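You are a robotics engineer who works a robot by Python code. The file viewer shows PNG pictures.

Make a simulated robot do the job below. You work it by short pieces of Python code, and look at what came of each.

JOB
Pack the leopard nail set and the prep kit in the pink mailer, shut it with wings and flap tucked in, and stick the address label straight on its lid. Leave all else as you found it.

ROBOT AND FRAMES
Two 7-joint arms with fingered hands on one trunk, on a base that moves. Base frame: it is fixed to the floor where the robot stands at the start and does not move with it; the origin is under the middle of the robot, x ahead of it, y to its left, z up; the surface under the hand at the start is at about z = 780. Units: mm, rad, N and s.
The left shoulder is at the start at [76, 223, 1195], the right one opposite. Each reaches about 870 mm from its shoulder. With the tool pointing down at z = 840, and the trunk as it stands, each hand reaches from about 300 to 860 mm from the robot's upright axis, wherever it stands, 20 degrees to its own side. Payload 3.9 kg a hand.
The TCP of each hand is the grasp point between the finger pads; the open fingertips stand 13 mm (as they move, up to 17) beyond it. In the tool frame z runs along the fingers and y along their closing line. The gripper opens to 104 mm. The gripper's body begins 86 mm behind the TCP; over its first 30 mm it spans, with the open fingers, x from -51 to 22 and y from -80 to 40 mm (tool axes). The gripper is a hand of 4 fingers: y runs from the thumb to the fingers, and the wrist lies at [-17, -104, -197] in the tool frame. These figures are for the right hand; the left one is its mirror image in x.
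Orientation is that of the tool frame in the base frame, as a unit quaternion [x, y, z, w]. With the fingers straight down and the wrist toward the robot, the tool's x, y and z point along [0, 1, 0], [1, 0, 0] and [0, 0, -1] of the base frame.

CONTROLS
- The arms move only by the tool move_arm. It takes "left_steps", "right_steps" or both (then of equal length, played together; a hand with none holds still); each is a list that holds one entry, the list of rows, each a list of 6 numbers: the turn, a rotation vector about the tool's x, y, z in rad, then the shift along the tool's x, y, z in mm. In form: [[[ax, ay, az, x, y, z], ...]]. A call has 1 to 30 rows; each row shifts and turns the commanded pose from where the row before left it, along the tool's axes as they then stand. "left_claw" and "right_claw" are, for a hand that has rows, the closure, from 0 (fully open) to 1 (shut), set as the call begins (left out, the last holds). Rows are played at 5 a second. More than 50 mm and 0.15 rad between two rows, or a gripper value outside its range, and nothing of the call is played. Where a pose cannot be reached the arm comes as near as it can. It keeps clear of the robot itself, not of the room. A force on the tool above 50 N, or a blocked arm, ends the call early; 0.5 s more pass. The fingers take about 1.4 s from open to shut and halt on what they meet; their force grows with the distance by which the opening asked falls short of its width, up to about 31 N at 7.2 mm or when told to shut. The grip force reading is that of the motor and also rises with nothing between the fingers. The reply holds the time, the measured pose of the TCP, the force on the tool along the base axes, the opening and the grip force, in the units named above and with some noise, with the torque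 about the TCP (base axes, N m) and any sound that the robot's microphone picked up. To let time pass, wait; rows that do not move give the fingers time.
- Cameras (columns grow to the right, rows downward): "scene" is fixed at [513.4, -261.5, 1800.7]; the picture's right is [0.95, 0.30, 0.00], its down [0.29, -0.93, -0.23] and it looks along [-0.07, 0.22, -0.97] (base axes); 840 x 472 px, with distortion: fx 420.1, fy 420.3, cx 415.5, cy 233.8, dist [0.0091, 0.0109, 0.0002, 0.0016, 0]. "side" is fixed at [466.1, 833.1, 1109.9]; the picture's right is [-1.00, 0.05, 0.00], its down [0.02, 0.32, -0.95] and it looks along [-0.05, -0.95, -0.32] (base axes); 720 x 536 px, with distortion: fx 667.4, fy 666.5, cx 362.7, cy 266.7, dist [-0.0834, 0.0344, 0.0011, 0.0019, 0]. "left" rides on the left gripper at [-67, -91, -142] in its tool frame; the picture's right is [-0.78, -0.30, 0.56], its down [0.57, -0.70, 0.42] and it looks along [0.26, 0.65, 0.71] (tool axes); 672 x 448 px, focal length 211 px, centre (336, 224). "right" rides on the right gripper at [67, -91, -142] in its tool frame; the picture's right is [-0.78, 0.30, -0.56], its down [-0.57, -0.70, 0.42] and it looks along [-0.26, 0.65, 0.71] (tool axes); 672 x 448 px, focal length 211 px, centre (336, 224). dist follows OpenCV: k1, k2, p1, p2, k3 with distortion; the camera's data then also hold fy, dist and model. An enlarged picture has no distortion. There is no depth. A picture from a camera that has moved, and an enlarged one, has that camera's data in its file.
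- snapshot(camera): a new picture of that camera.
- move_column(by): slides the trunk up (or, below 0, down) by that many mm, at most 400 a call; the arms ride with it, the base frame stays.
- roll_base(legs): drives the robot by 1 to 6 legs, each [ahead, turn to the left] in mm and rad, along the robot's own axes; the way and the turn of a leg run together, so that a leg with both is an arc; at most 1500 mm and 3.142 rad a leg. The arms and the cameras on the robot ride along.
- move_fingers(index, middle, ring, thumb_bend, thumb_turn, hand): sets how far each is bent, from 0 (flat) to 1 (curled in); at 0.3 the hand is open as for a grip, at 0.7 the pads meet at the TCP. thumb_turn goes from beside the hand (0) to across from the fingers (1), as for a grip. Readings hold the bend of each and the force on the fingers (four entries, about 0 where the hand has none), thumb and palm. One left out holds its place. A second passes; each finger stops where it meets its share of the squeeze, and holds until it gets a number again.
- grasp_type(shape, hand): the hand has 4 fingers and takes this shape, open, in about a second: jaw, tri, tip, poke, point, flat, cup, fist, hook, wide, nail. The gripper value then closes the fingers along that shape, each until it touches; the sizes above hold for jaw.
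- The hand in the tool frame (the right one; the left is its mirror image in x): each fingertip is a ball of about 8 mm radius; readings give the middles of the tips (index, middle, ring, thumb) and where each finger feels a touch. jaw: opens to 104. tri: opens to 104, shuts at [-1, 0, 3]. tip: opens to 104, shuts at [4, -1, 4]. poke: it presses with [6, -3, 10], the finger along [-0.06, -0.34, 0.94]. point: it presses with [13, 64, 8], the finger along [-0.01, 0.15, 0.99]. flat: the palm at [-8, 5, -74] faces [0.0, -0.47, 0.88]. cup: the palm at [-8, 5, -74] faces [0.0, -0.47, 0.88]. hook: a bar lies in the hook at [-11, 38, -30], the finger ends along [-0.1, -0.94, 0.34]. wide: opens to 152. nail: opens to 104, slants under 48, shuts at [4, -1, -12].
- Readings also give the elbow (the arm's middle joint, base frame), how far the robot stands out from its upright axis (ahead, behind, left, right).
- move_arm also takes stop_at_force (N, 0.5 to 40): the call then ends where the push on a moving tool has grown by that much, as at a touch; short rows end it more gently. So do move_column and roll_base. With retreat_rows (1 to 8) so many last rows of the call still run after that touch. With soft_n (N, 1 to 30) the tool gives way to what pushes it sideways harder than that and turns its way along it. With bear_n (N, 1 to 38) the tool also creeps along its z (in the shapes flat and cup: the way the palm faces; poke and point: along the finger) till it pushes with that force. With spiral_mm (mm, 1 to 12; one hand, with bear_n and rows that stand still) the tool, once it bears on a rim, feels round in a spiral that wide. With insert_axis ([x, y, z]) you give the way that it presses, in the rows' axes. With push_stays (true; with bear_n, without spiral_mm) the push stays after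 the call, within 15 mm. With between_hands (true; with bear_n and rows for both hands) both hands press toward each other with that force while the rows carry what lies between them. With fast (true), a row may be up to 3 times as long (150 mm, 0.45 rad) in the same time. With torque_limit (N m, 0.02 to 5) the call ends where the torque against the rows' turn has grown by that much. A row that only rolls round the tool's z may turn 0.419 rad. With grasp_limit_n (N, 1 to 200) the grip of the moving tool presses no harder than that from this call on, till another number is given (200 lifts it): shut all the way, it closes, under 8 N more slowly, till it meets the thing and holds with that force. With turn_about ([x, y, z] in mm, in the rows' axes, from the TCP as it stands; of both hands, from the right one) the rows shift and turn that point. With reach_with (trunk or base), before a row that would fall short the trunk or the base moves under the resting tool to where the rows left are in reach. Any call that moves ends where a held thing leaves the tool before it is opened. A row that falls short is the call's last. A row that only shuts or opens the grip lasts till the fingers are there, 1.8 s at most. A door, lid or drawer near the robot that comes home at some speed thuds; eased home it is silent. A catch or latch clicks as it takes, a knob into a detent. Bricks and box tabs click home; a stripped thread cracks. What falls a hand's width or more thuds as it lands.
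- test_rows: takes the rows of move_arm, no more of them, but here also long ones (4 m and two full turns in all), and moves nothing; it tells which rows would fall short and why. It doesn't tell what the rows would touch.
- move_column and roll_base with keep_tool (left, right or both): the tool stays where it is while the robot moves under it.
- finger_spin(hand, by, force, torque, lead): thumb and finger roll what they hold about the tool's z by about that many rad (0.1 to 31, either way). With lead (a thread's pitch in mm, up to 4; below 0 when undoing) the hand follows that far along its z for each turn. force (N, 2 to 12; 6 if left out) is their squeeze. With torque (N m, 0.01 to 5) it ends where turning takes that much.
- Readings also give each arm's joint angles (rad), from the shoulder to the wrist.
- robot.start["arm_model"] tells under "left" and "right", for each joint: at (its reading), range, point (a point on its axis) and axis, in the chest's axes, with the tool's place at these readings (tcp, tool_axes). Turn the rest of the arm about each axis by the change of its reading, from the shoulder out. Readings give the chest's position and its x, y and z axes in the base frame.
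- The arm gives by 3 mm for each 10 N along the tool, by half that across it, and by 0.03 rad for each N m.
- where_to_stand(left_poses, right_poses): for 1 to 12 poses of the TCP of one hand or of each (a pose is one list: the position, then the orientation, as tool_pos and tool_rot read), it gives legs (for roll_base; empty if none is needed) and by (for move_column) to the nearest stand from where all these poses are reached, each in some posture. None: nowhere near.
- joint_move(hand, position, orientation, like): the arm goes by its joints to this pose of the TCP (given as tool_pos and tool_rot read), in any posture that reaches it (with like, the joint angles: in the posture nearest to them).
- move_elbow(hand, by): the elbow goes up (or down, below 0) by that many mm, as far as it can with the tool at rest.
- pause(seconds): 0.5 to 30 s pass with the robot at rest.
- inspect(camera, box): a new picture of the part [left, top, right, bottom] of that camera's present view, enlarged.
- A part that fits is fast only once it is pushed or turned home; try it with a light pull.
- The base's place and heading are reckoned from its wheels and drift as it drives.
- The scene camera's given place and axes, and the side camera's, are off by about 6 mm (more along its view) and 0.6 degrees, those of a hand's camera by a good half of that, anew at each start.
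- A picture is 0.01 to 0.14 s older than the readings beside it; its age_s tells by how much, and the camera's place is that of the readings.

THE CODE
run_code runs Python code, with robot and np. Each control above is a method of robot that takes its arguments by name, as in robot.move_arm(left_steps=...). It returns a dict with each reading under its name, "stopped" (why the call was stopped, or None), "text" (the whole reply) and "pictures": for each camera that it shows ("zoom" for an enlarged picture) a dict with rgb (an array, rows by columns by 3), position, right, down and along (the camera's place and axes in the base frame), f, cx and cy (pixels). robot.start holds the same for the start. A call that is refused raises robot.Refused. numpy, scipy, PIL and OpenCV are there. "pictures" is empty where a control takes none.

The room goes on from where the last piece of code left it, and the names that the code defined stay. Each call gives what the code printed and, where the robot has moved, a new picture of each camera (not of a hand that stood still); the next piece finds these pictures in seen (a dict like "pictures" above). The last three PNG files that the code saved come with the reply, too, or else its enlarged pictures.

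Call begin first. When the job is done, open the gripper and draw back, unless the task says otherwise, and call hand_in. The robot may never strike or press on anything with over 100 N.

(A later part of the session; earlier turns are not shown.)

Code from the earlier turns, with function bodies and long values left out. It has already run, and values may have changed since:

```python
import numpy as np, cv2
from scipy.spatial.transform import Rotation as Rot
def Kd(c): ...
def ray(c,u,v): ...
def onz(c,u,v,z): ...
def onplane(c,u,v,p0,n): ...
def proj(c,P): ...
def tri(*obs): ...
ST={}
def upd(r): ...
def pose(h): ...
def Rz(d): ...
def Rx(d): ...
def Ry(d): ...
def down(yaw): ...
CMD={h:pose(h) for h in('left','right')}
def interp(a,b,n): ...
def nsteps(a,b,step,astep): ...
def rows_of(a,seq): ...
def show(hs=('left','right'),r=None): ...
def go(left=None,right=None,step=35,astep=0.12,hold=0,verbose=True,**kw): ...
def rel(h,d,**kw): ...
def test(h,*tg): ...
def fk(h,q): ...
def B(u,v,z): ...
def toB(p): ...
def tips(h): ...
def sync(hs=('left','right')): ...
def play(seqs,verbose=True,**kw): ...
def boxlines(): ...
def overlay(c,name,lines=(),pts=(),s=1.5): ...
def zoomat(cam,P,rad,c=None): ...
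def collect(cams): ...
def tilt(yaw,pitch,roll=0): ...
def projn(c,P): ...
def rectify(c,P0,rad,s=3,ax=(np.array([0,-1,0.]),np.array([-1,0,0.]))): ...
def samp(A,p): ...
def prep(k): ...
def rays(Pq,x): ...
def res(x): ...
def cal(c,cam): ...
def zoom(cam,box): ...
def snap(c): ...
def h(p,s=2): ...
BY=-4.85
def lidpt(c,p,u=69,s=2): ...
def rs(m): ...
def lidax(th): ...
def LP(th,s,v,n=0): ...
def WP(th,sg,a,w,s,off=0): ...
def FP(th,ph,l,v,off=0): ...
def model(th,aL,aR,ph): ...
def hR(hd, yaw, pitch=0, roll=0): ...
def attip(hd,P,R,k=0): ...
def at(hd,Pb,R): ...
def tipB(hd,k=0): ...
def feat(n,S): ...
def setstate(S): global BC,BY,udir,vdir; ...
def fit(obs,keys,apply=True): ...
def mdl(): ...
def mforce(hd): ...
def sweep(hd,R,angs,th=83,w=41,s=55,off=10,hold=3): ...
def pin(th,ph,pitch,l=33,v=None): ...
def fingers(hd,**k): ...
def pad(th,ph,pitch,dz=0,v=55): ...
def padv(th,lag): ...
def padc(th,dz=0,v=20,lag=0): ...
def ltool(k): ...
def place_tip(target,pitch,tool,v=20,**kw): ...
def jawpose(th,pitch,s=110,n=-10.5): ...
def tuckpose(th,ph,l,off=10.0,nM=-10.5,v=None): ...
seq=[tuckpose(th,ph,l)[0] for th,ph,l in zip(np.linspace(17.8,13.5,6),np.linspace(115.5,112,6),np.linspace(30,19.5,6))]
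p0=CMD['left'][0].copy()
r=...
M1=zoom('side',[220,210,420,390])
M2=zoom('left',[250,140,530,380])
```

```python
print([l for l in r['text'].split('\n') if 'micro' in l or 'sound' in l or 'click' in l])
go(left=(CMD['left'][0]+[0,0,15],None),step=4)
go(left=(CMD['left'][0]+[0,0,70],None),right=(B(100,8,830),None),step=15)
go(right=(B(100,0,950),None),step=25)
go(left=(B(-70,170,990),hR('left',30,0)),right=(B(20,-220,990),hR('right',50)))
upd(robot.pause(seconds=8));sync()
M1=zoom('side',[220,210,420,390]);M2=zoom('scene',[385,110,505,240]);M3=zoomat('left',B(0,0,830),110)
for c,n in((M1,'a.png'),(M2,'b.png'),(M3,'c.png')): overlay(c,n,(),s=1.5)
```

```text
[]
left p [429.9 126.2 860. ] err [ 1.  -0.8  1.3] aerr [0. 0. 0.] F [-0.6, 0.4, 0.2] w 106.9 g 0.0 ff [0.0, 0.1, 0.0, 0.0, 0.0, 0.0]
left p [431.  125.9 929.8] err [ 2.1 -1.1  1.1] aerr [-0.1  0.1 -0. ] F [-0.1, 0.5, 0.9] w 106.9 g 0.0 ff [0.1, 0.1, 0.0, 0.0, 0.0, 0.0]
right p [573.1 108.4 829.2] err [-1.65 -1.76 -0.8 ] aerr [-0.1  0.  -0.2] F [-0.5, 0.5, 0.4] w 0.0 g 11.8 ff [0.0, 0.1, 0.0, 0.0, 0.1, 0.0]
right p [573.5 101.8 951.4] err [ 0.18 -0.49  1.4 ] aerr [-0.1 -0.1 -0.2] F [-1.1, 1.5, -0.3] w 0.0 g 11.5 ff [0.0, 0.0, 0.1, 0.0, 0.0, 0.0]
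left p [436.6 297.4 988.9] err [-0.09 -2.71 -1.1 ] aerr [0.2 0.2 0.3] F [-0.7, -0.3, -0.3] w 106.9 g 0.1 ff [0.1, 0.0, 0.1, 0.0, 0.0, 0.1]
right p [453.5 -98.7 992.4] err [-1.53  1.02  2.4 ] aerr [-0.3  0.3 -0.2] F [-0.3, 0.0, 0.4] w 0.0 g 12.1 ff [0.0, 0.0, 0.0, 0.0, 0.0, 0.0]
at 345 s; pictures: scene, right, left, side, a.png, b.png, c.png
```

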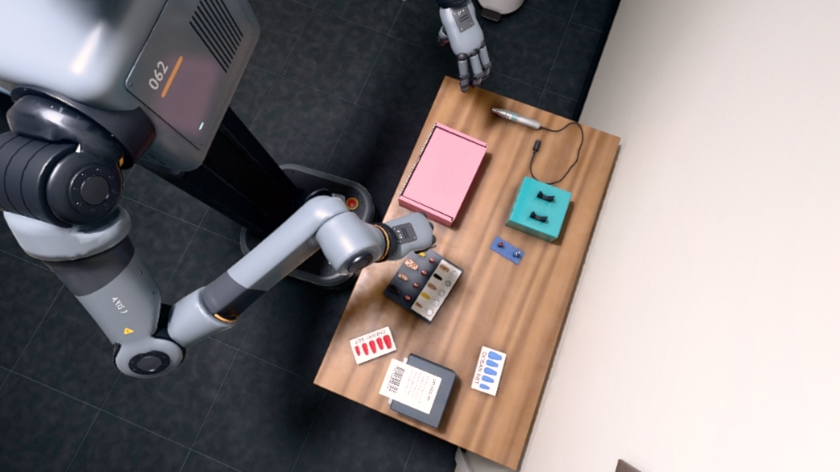

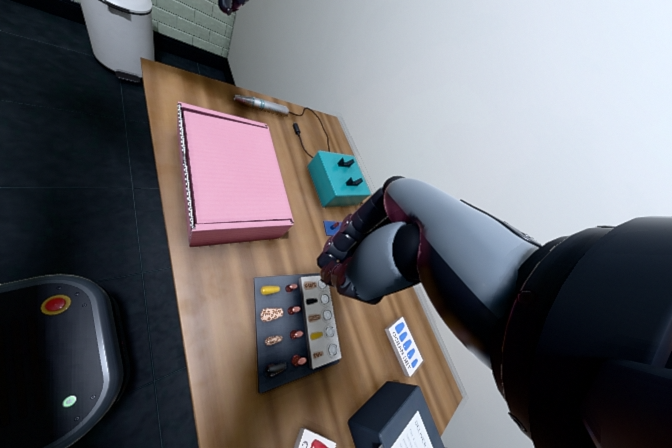

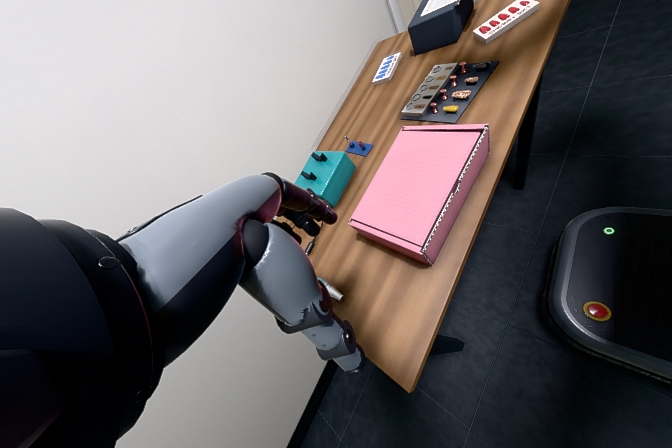

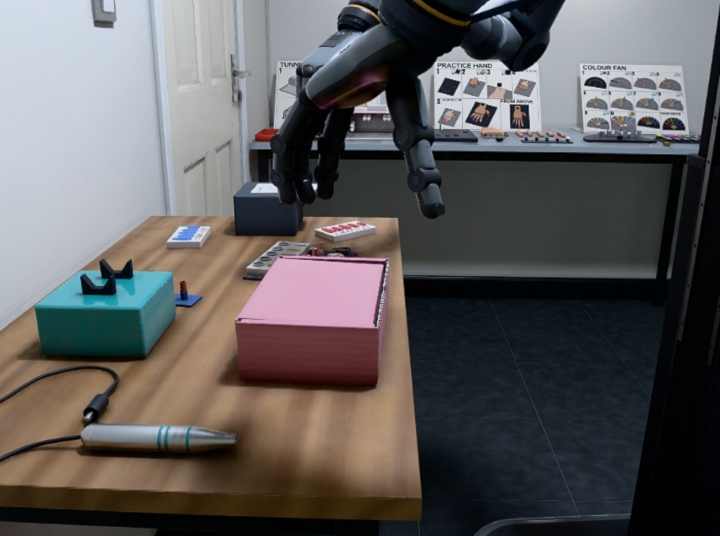

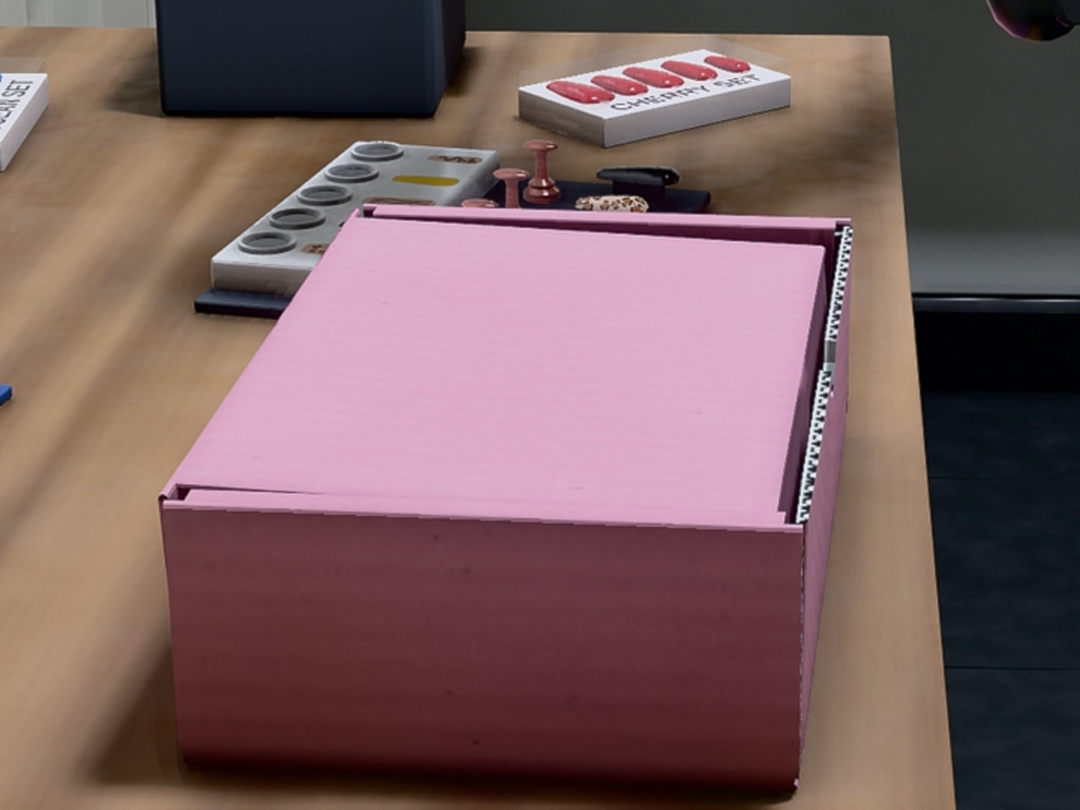

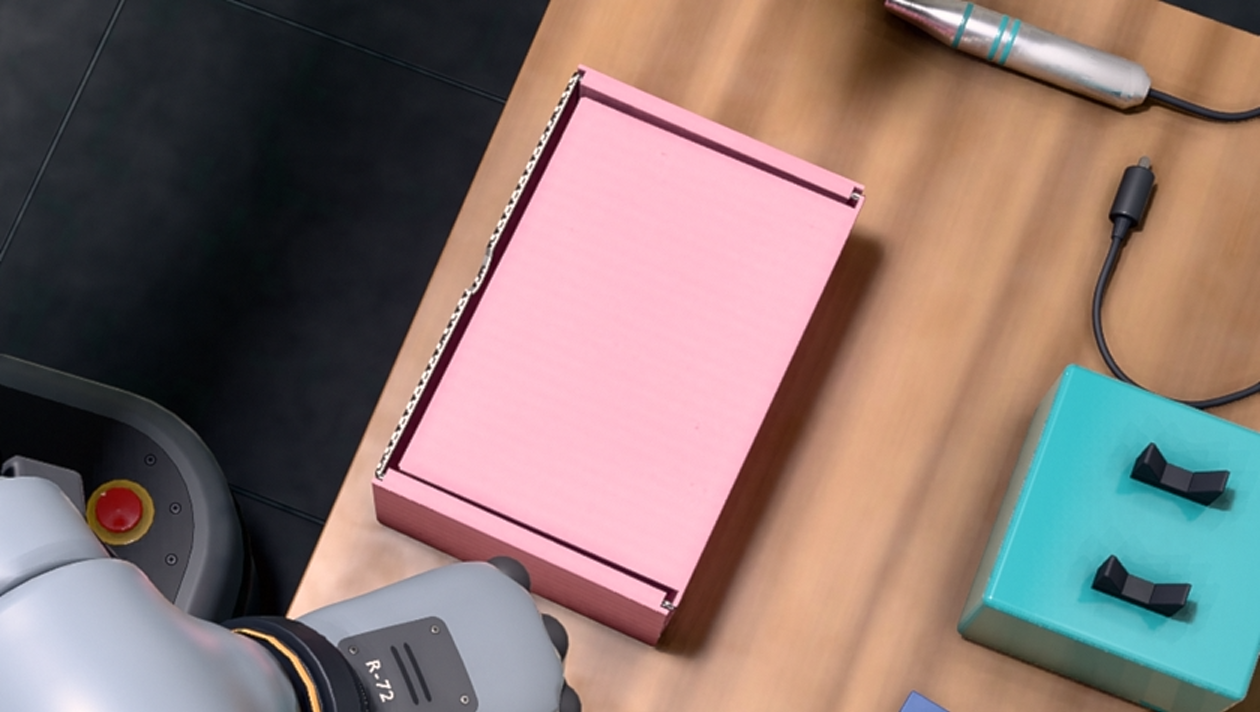

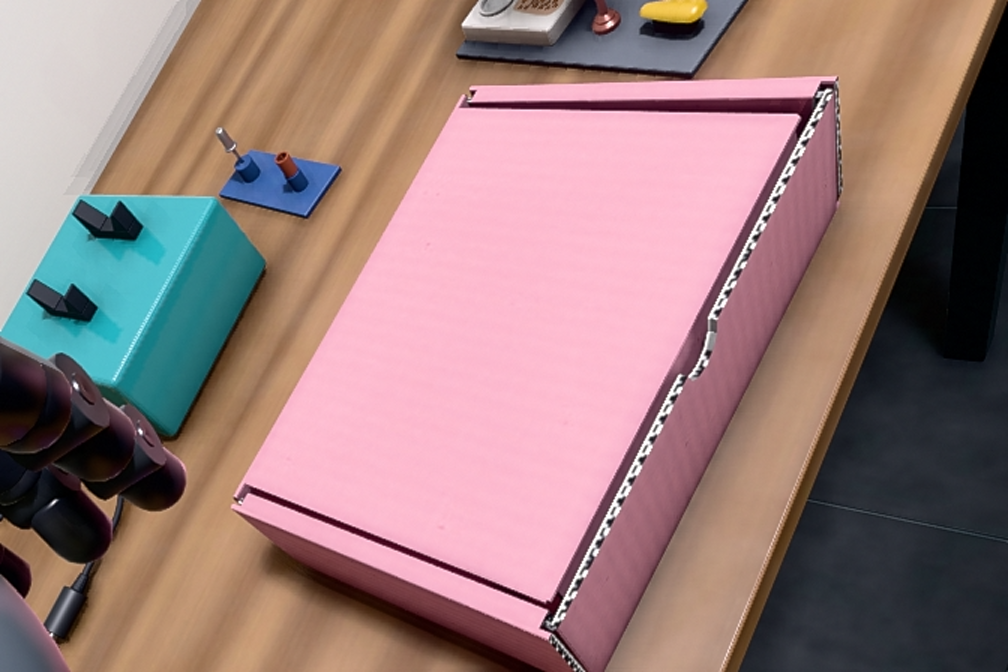

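```python
fit([(M1,1.5,{'FL':(161,503),'NLb':(796,793),'NL':(803,532),'NR':(851,218)}),(M2,1.5,{'NL':(581,65),'NR':(372,485),'FL':(865,186),'FR':(671,617)}),(M3,1.5,{'NR':(838,77),'FL':(232,507),'NL':(545,640),'FR':(472,87)})],['x','y','yaw'])
setstate(dict(th=-1.5,ph=90))
upd(robot.grasp_type(shape='jaw',hand='right'))
go(right=([420,-330,990],down(0)),right_claw=0.3,grasp_limit_n=200,hold=3)
go(right=([410,-400,940],tilt(0,20)),hold=2)
P1=zoomat('right',np.array([535,-372,850.]),85);P2=zoom('scene',[370,345,470,435]);P3=zoom('side',[225,160,345,250])
for c,n in((P1,'a.png'),(P2,'b.png'),(P3,'c.png')): overlay(c,n,(),s=1.5)
```

```text
{'x': np.float64(473.5), 'y': np.float64(116.6), 'yaw': np.float64(-8.1)} res 2.1
right p [ 421.4 -330.   988.1] err [ 1.4  0.  -1.9] aerr [ 0.1 -0.4  0.2] F [-0.7, -0.6, -0.2] w 71.6 g 0.0 ff [0.0, 0.0, 0.0, 0.0, 0.0, 0.0]
right p [ 413.4 -399.6  937.3] err [ 3.4  0.4 -2.7] aerr [ 0.1 -0.1  0.2] F [-0.8, 0.0, 0.6] w 71.6 g 0.2 ff [0.0, 0.1, 0.1, 0.0, 0.0, 0.1]
at 349 s; pictures: scene, right, side, a.png, b.png, c.png
```

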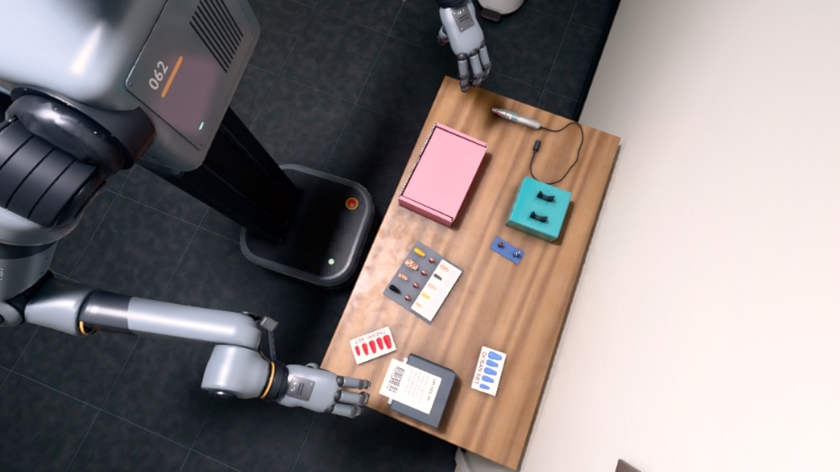

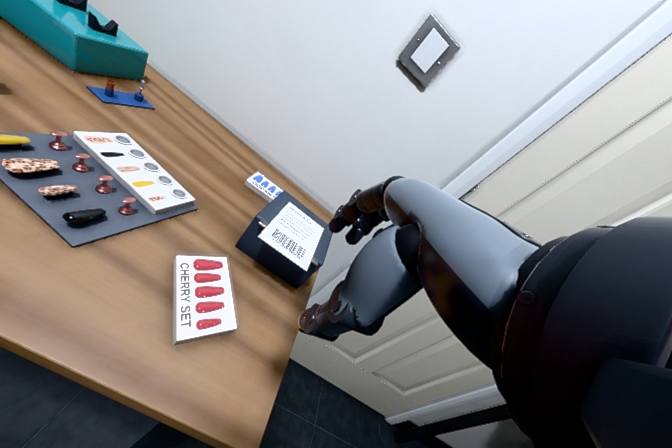

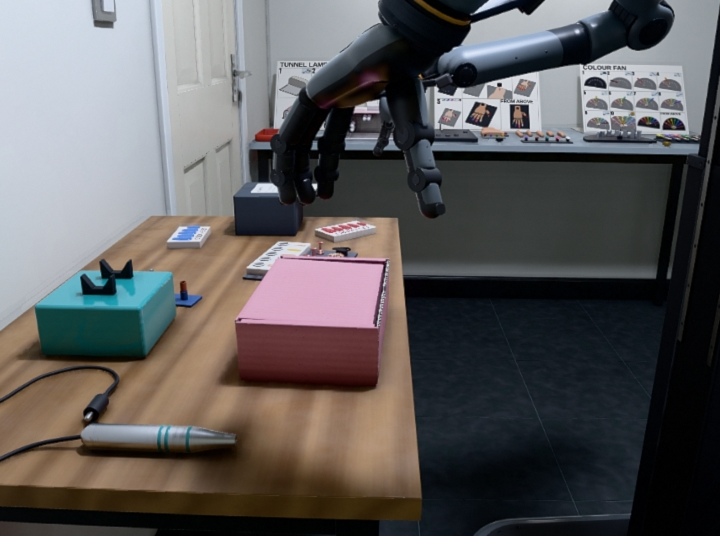

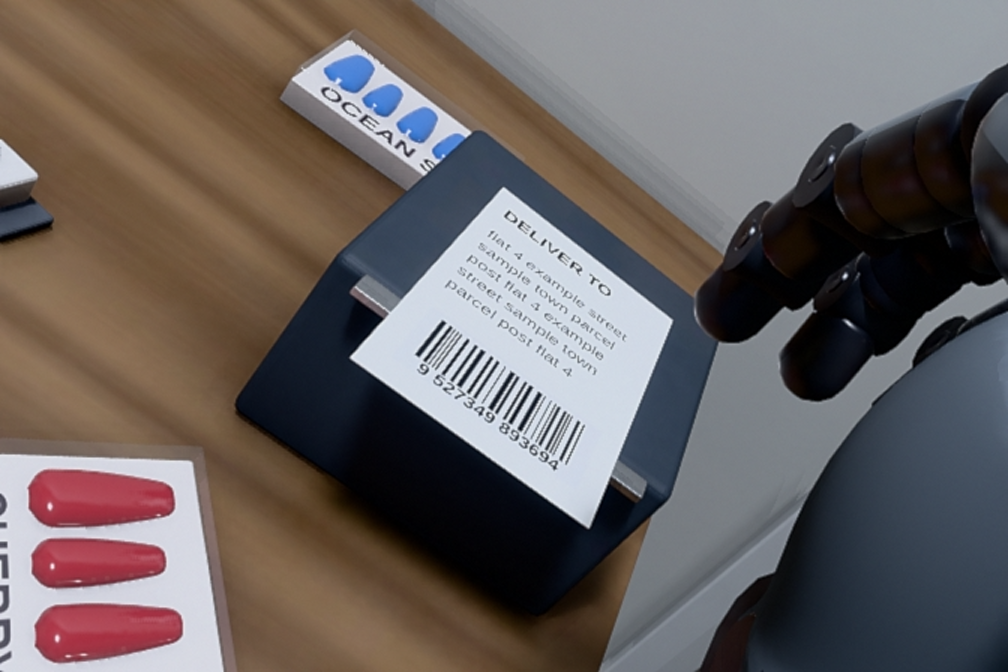

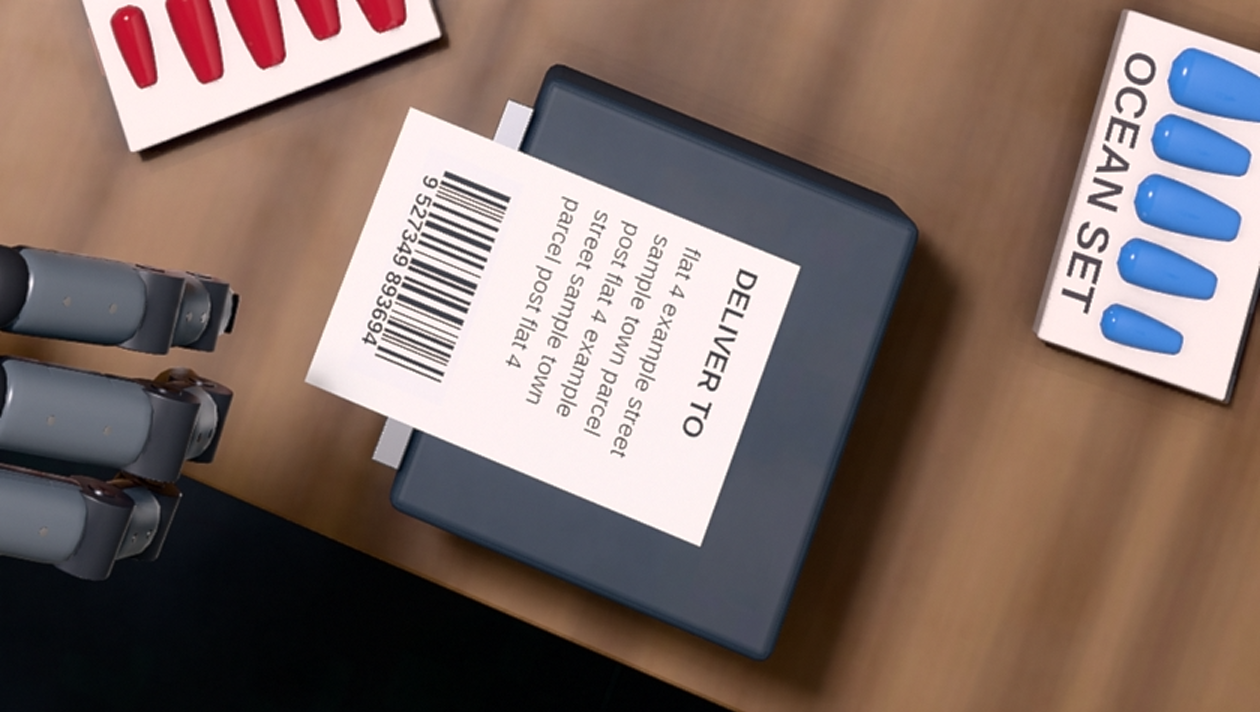

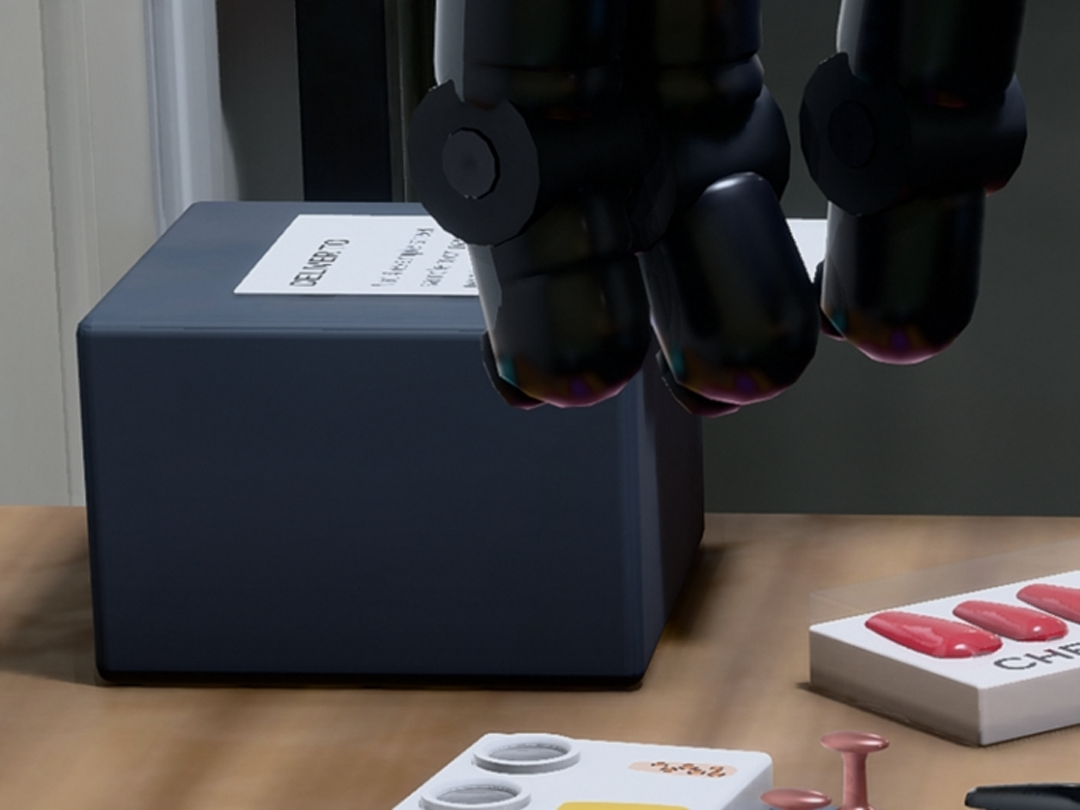

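```python
LC=[]
for a,b in (((351,358),(411,108)),((589,528),(305,380)),((672,320),(700,546)),((504,187),(800,267))):
    P,e=tri((P1,*h(a,1.5)),(P2,*h(b,1.5)));LC.append(P);print(P,e)
LC=np.array(LC)
print('len',np.linalg.norm(LC[3]-LC[0]),np.linalg.norm(LC[2]-LC[1]),'wid',np.linalg.norm(LC[1]-LC[0]),np.linalg.norm(LC[3]-LC[2]))
d=(LC[3]-LC[0]+LC[2]-LC[1]);print('yaw',np.degrees(np.arctan2(d[1],d[0])))
print('bar',tri((P1,*h((351,289),1.5)),(P2,*h((509,100),1.5))),tri((P1,*h((639,497),1.5)),(P2,*h((373,458),1.5))))
print('body',[onz(P2,*h(p,1.5),853) for p in[(548,72),(390,503),(768,660)]])
sc=snap('scene');print('cherry',[onz(sc,*p,795) for p in[(350,340),(388,326),(397,349),(358,364)]])
print('side z',onplane(P3,*h((235,293),1.5),LC[3],[0,1,0]))
```

```text
[ 486.99 -338.11  853.18] [0.1, 0.1]
[ 480.89 -413.88  853.59] [0.1, 0.1]
[ 594.86 -422.71  853.74] [0.3, 0.3]
[ 600.69 -346.86  854.18] [0.2, 0.2]
len 114.03985069145689 114.31533311254455 wid 76.01685802951609 76.07981520029013
yaw -4.416410049129628
bar (array([ 512.08, -328.  ,  851.35]), [0.5, 0.5]) (array([ 504.54, -427.33,  852.1 ]), [0.2, 0.2])
body [array([ 520.22, -318.23,  853.  ]), array([ 512.3 , -436.85,  853.  ]), array([ 620.18, -445.03,  853.  ])]
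cherry [array([ 378.18, -331.96,  795.  ]), array([ 453.41, -275.83,  795.  ]), array([ 489.26, -319.41,  795.  ]), array([ 413.14, -377.32,  795.  ])]
side z [ 601.84 -346.86  852.77]
at 349 s; pictures: none, as the robot has not moved
```

```python
LY=-4.42;ld=Rz(LY)@[1,0,0.];lv=Rz(LY)@[0,1,0.];L0=(LC[0]+LC[1])/2
def q(p,R): return [float(x) for x in list(p)+list(Rot.from_matrix(R).as_quat())]
pk=L0+12*ld
for nm,Rp,Rb in(('pitch60',tilt(LY,60),tilt(BY,60)),('pitch70',tilt(LY,70),tilt(BY,65)),('palmup',tilt(LY,80)@Rz(180),tilt(BY,70)@Rz(180)),('palmup-',tilt(LY,80)@Rz(-179),tilt(BY,70)@Rz(-179))):
    print('==',nm)
    test('right',(pk-50*ld+[0,0,50],Rp),(pk,Rp),(pk+[-20,0,80],Rp),(B(-45,0,920),Rb),(B(-45,0,865),Rb))
    print(robot.where_to_stand(right_poses=[q(pk,Rp),q(B(-45,0,865),Rb)])['text'])
```

```text
== pitch60
right hand would fall short: row 4, 5 (row 4: the arm would meet the robot's body; short by 10.0 mm and 0.0 rad; the last pose is in reach with the trunk moved by -100.0 mm; with reach_with the robot looks for a place from which the rows are in reach)
right fingertips at the last pose, as now bent (base frame): [[457.0, 130.0, 900.0], [454.0, 108.0, 901.0], [447.0, 87.0, 902.0], [410.0, 125.0, 823.0]]
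legs: []
by: -200.0
== pitch70
right hand would fall short: row 4, 5 (row 4: the arm would meet the robot's body; short by 28.0 mm and 0.0 rad; the last pose is in reach with the trunk moved by -100.0 mm; with reach_with the robot looks for a place from which the rows are in reach)
right fingertips at the last pose, as now bent (base frame): [[453.0, 130.0, 902.0], [451.0, 108.0, 903.0], [444.0, 87.0, 903.0], [414.0, 125.0, 821.0]]
legs: []
by: -200.0
== palmup
every row is in reach
right fingertips at the last pose, as now bent (base frame): [[417.0, 113.0, 821.0], [420.0, 135.0, 820.0], [420.0, 157.0, 822.0], [448.0, 120.0, 905.0]]
legs: []
by: -100.0
== palmup-
every row is in reach
right fingertips at the last pose, as now bent (base frame): [[417.0, 114.0, 820.0], [420.0, 136.0, 820.0], [420.0, 158.0, 822.0], [448.0, 119.0, 905.0]]
legs: []
by: -100.0
at 349 s; pictures: scene, side
```

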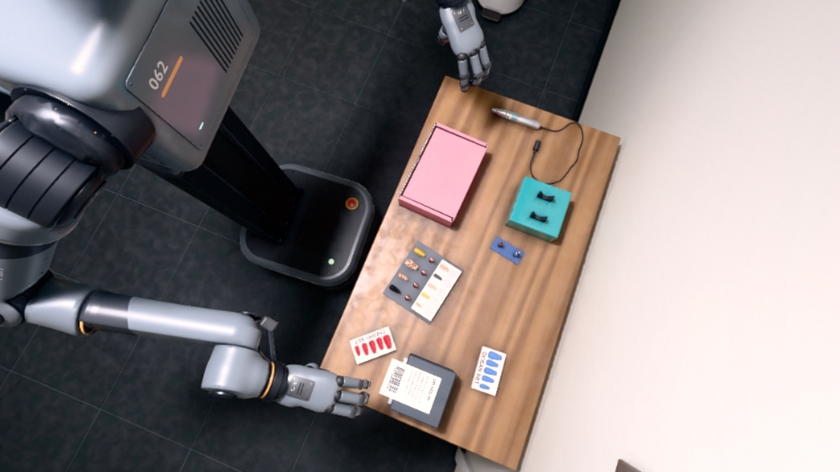

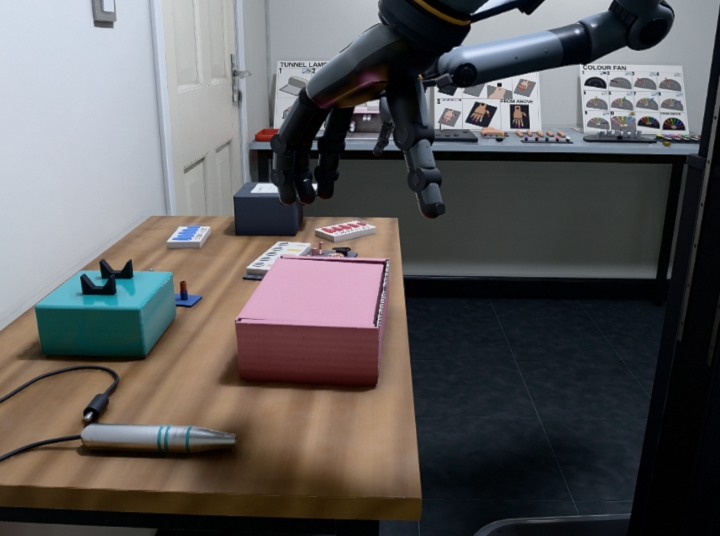

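```python
go(right=([400,-385,965],tilt(LY,30)),left=(B(-20,200,1000),hR('left',50)))
r=upd(robot.move_column(by=-130,keep_tool='both'));print(r['stopped'],r['chest position'])
sync()
upd(robot.grasp_type(shape='tri',hand='right'));upd(robot.pause(seconds=1))
go(right=(CMD['right'][0],None),right_claw=1.0,grasp_limit_n=10,hold=8);print(ST['right_fingertips'],ST['right_bend'])
go(right=(CMD['right'][0],None),right_claw=0.76,hold=5);print(ST['right_fingertips'],ST['right_bend'])
RLp=tilt(LY,66)
test('right',(pk-55*ld+[0,0,50],RLp),(pk-40*ld,RLp),(pk,RLp),(pk+[-20,0,80],RLp),(B(-45,-200,920),tilt(BY,66)),(B(-45,0,920),tilt(BY,66)),(B(-45,0,862),tilt(BY,72)))
go(right=(pk-55*ld+[0,0,55],RLp),step=20,astep=0.08,hold=1)
print(ST['right_elbow'])
```

```text
left p [ 482.5  316.9 1000.3] err [ 0.81 -0.55  0.3 ] aerr [ 0.  -0.1 -0.4] F [-0.5, -0.1, 0.5] w 106.9 g 0.2 ff [0.1, 0.1, 0.0, 0.0, 0.0, 0.1]
right p [ 401.7 -385.3  962. ] err [ 1.7 -0.3 -3. ] aerr [-0.3 -0.1 -0.3] F [0.1, -0.6, 0.3] w 71.6 g 0.1 ff [0.0, 0.0, 0.0, 0.1, 0.0, 0.0]
None [0.0, 1.2, 1217.4]
right p [ 401.4 -385.7  961.8] err [ 0.  -0.1 -0.2] aerr [0. 0. 0.] F [0.5, -0.2, 0.3] w 0.0 g 9.8 ff [0.0, 0.0, 0.0, 0.1, 0.0, 0.0]
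[[6.8, 3.7, 4.0], [-10.8, 1.8, 2.7], [-30.5, -5.0, -63.8], [0.0, -5.4, 1.7]] [0.71, 0.72, 1.0, 0.7, 1.0]
right p [ 401.4 -385.7  961.8] err [ 0.  -0.1 -0.2] aerr [0. 0. 0.] F [-0.1, 0.7, 0.1] w 25.1 g 0.0 ff [0.0, 0.1, 0.1, 0.0, 0.0, 0.0]
[[7.9, 20.8, 4.6], [-11.5, 21.0, 3.7], [-30.0, -6.7, -54.0], [0.4, -21.5, 3.9]] [0.61, 0.6, 0.95, 0.61, 1.0]
right hand would fall short: row 5 (row 5: the arm would meet the robot's body; short by 187.0 mm and 0.035 rad; another posture of the arm reaches the last pose; with reach_with the robot looks for a place from which the rows are in reach)
right fingertips at the last pose, as now bent (base frame): [[438.0, 131.0, 883.0], [435.0, 111.0, 884.0], [370.0, 101.0, 875.0], [423.0, 124.0, 845.0]]
right p [ 441.8 -371.8  910.5] err [0.73 0.88 2.11] aerr [ 0.3 -0.2  0.4] F [0.3, 0.3, -1.0] w 25.2 g 0.1 ff [0.0, 0.0, 0.1, 0.0, 0.0, 0.0]
[-94.0, -251.5, 977.8]
at 365 s; pictures: scene, right, left, side
```

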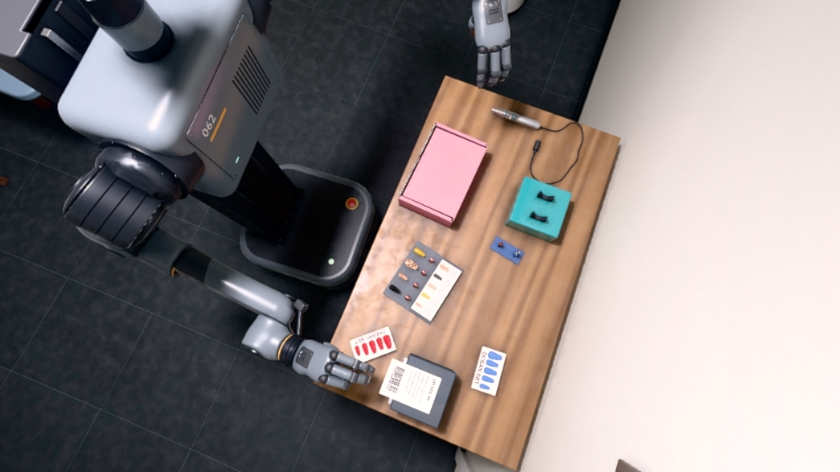

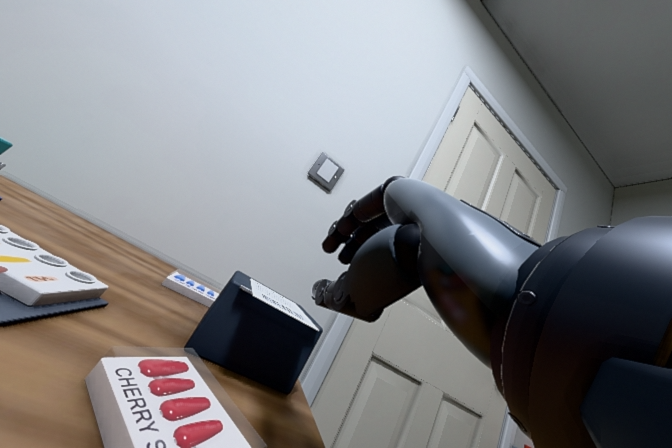

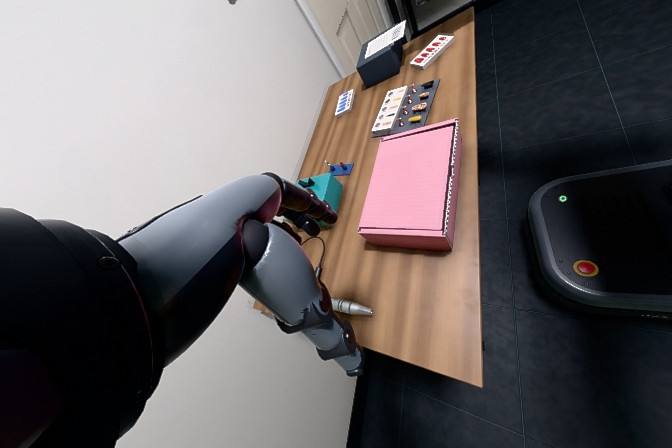

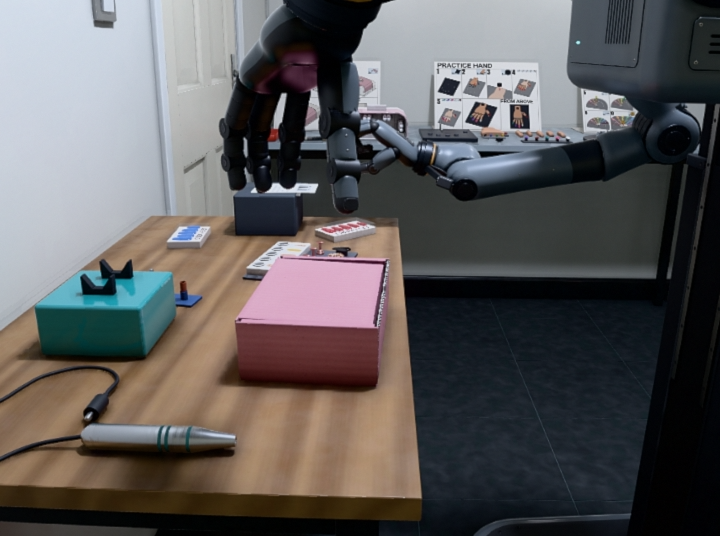

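```python
go(left=(B(0,200,1070),hR('left',60)),hold=1)
Q1=zoom('side',[270,100,500,270]);overlay(Q1,'a.png',[(LC[i],LC[(i+1)%4]) for i in range(4)],list(tips('right')),s=1.5)
```

```text
left p [ 502.5  314.6 1068.6] err [ 1.01 -0.05 -1.4 ] aerr [0.  0.  0.2] F [0.8, 0.6, -0.7] w 106.9 g 0.0 ff [0.0, 0.0, 0.1, 0.0, 0.1, 0.0]
at 366 s; pictures: scene, left, side, a.png
```

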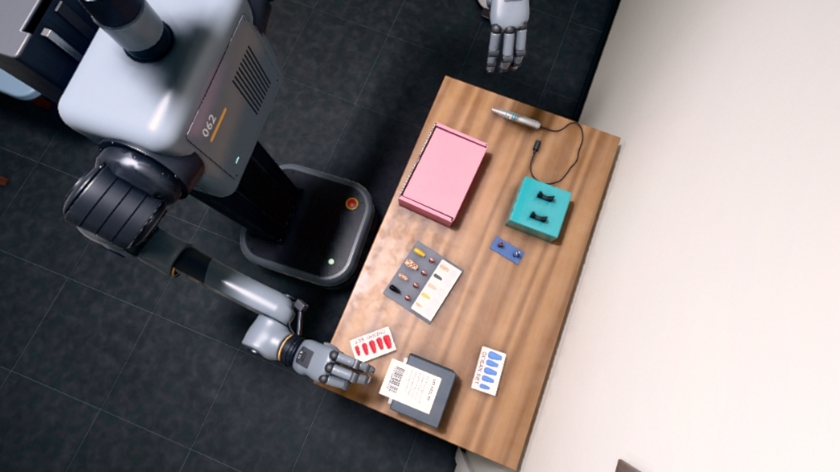

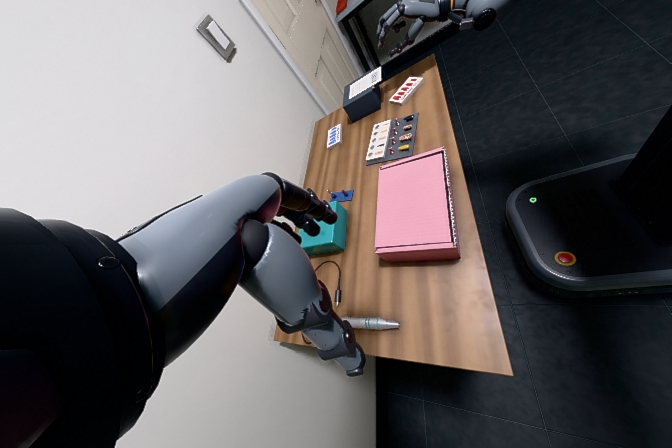

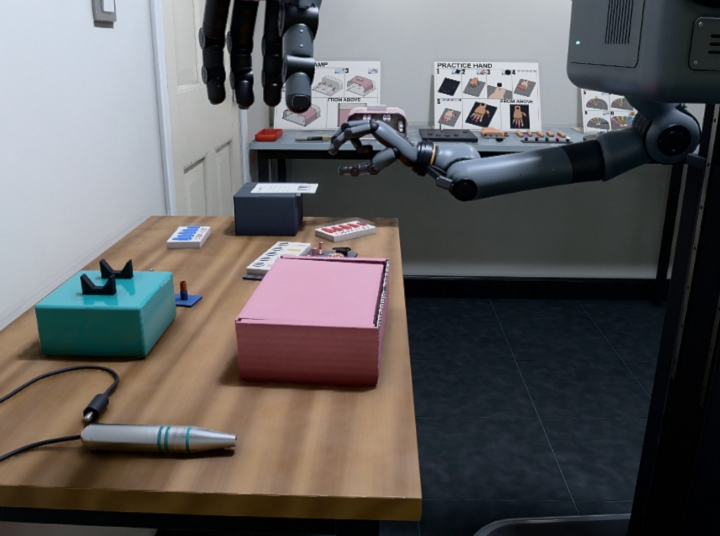

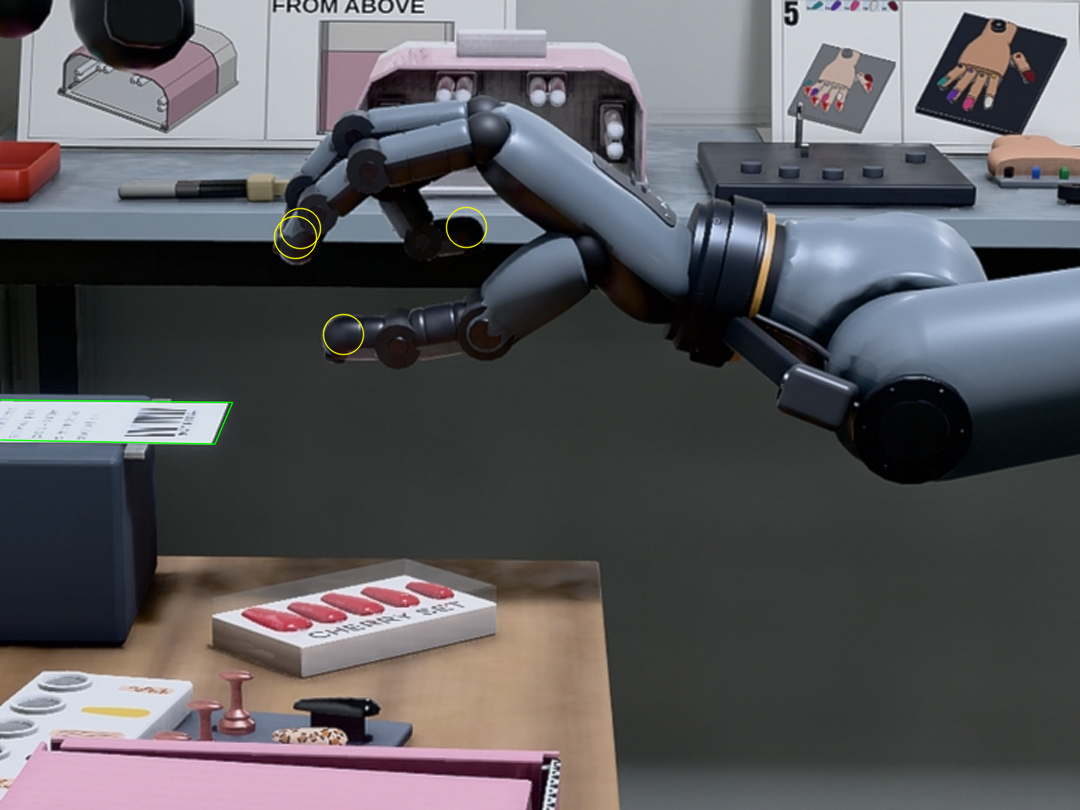

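```python
sync(['right'])
RLp=tilt(LY,71);PT=np.array([-1,-0.5,3.])
L0[2]=853.4;pk=L0+11.5*ld
go(right=(pk-42*ld-RLp@PT,RLp),step=12,hold=1)
go(right=(pk-RLp@PT,RLp),step=6,stop_at_force=3,hold=2)
print((tips('right')-L0)@Rz(LY))
Q1=zoom('side',[270,140,390,230]);overlay(Q1,'a.png',(),list(tips('right')),s=1.5)
Q2=zoomat('right',pk,60);overlay(Q2,'b.png',[(LC[i],LC[(i+1)%4]) for i in range(4)],list(tips('right')),s=1.5)
```

```text
right p [ 450.2 -373.   854.3] err [-0.74 -0.56 -0.55] aerr [-0.1  0.1  0.1] F [-0.1, -1.0, -0.4] w 25.2 g 0.1 ff [0.0, 0.0, 0.0, 0.0, 0.0, 0.0]
right p [ 493.1 -376.   853.7] err [ 0.28 -0.32 -1.15] aerr [-0.1  0.1  0.1] F [0.2, 0.1, -0.5] w 25.2 g 0.1 ff [0.1, 0.1, 0.0, 0.0, 0.0, 0.0]
[[ 20.27   8.67  18.43]
 [ 19.53 -10.73  18.96]
 [-44.01 -29.41  11.72]
 [  5.78   1.04 -21.29]]
at 370 s; pictures: scene, right, side, a.png, b.png
```

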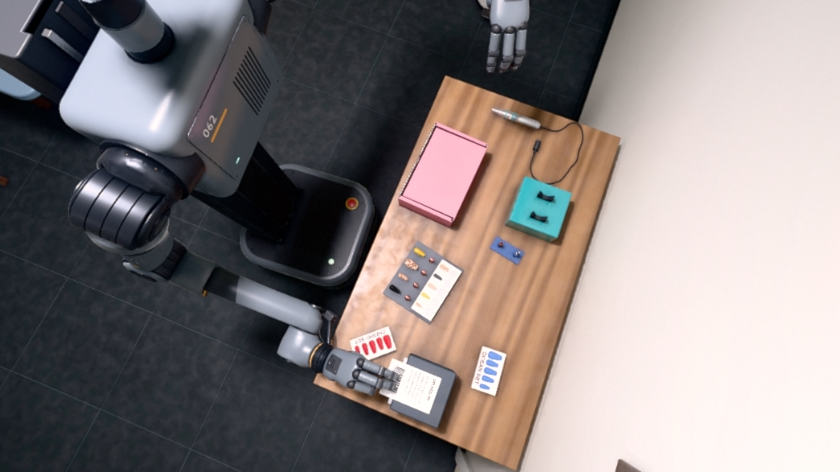

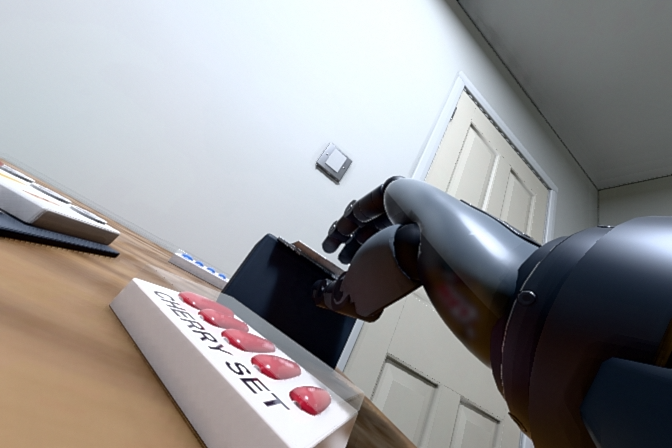

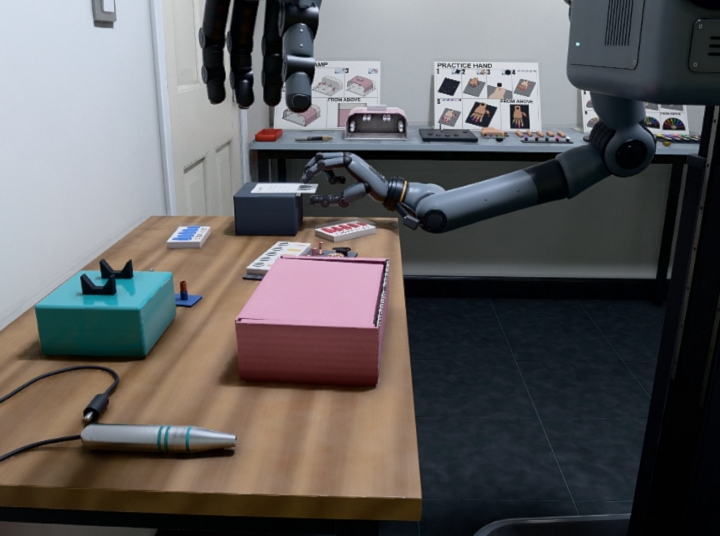

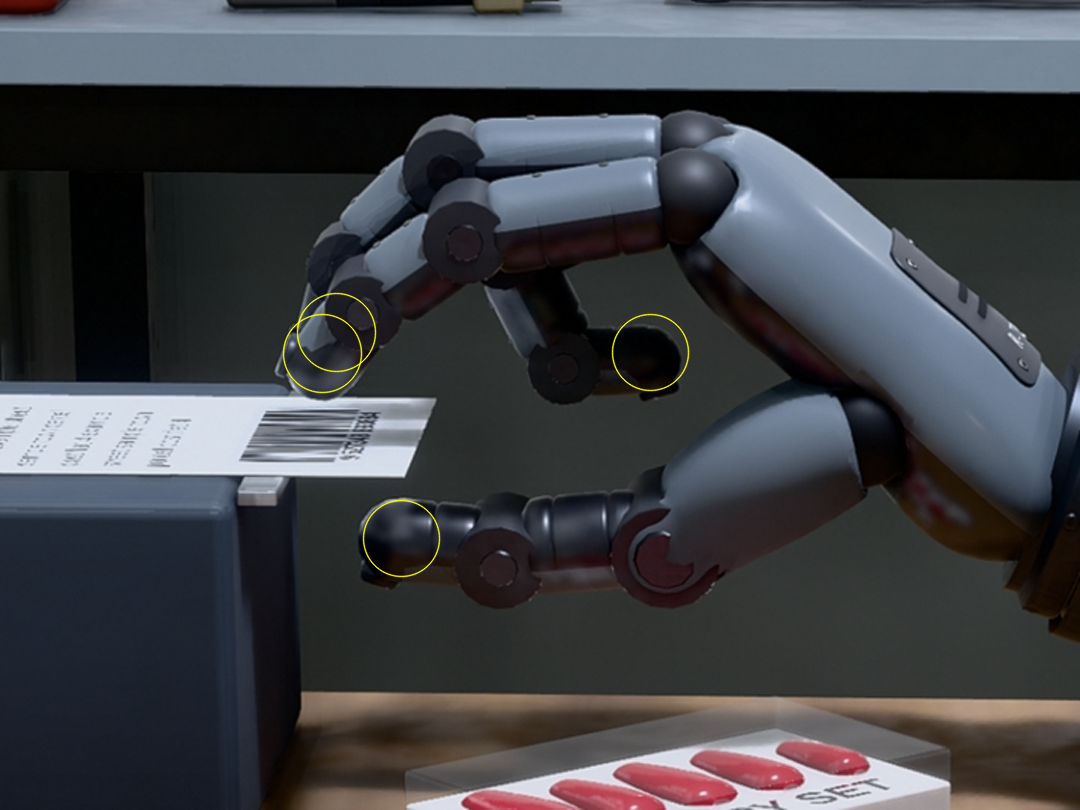

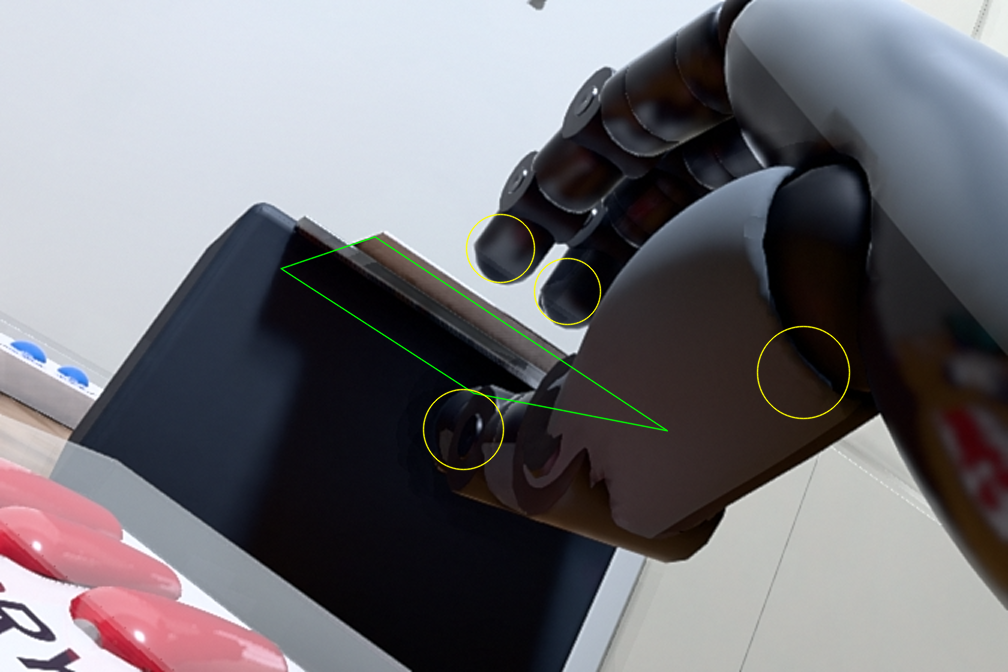

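```python
rel('right',[0.5,0,2.5],hold=1)
go(right=(CMD['right'][0],None),right_claw=1.0,grasp_limit_n=10,hold=6)
print((tips('right')-L0)@Rz(LY))
Q1=zoom('side',[230,140,380,250]);overlay(Q1,'a.png',(),list(tips('right')),s=1.5)
rel('right',[0,0,14],step=2,stop_at_force=6,hold=2)
Q1=zoom('side',[230,140,380,250]);overlay(Q1,'b.png',(),list(tips('right')),s=1.5)
```

```text
right p [ 493.6 -376.   856.2] err [ 0.28 -0.32 -1.15] aerr [-0.1  0.1  0.1] F [0.1, 0.5, -0.2] w 25.2 g 0.1 ff [0.0, 0.0, 0.1, 0.1, 0.1, 0.0]
right p [ 493.6 -375.8  856.3] err [ 0.28 -0.12 -1.05] aerr [-0.2  0.2  0.3] F [0.2, -1.3, 0.4] w 0.1 g 9.7 ff [3.5, 5.6, 0.0, 0.0, 8.3, 0.0]
[[ 14.48   8.78   8.47]
 [ 15.46 -10.32   7.07]
 [-51.89 -29.77  17.13]
 [  8.53   1.31  -4.77]]
right p [ 492.5 -377.7  871.1] err [-0.82 -2.02 -0.25] aerr [-0.2  0.2  0.3] F [0.1, 0.0, 0.3] w 0.1 g 9.8 ff [3.9, 3.9, 0.0, 0.1, 7.6, 0.0]
at 375 s; pictures: scene, right, side, a.png, b.png
```

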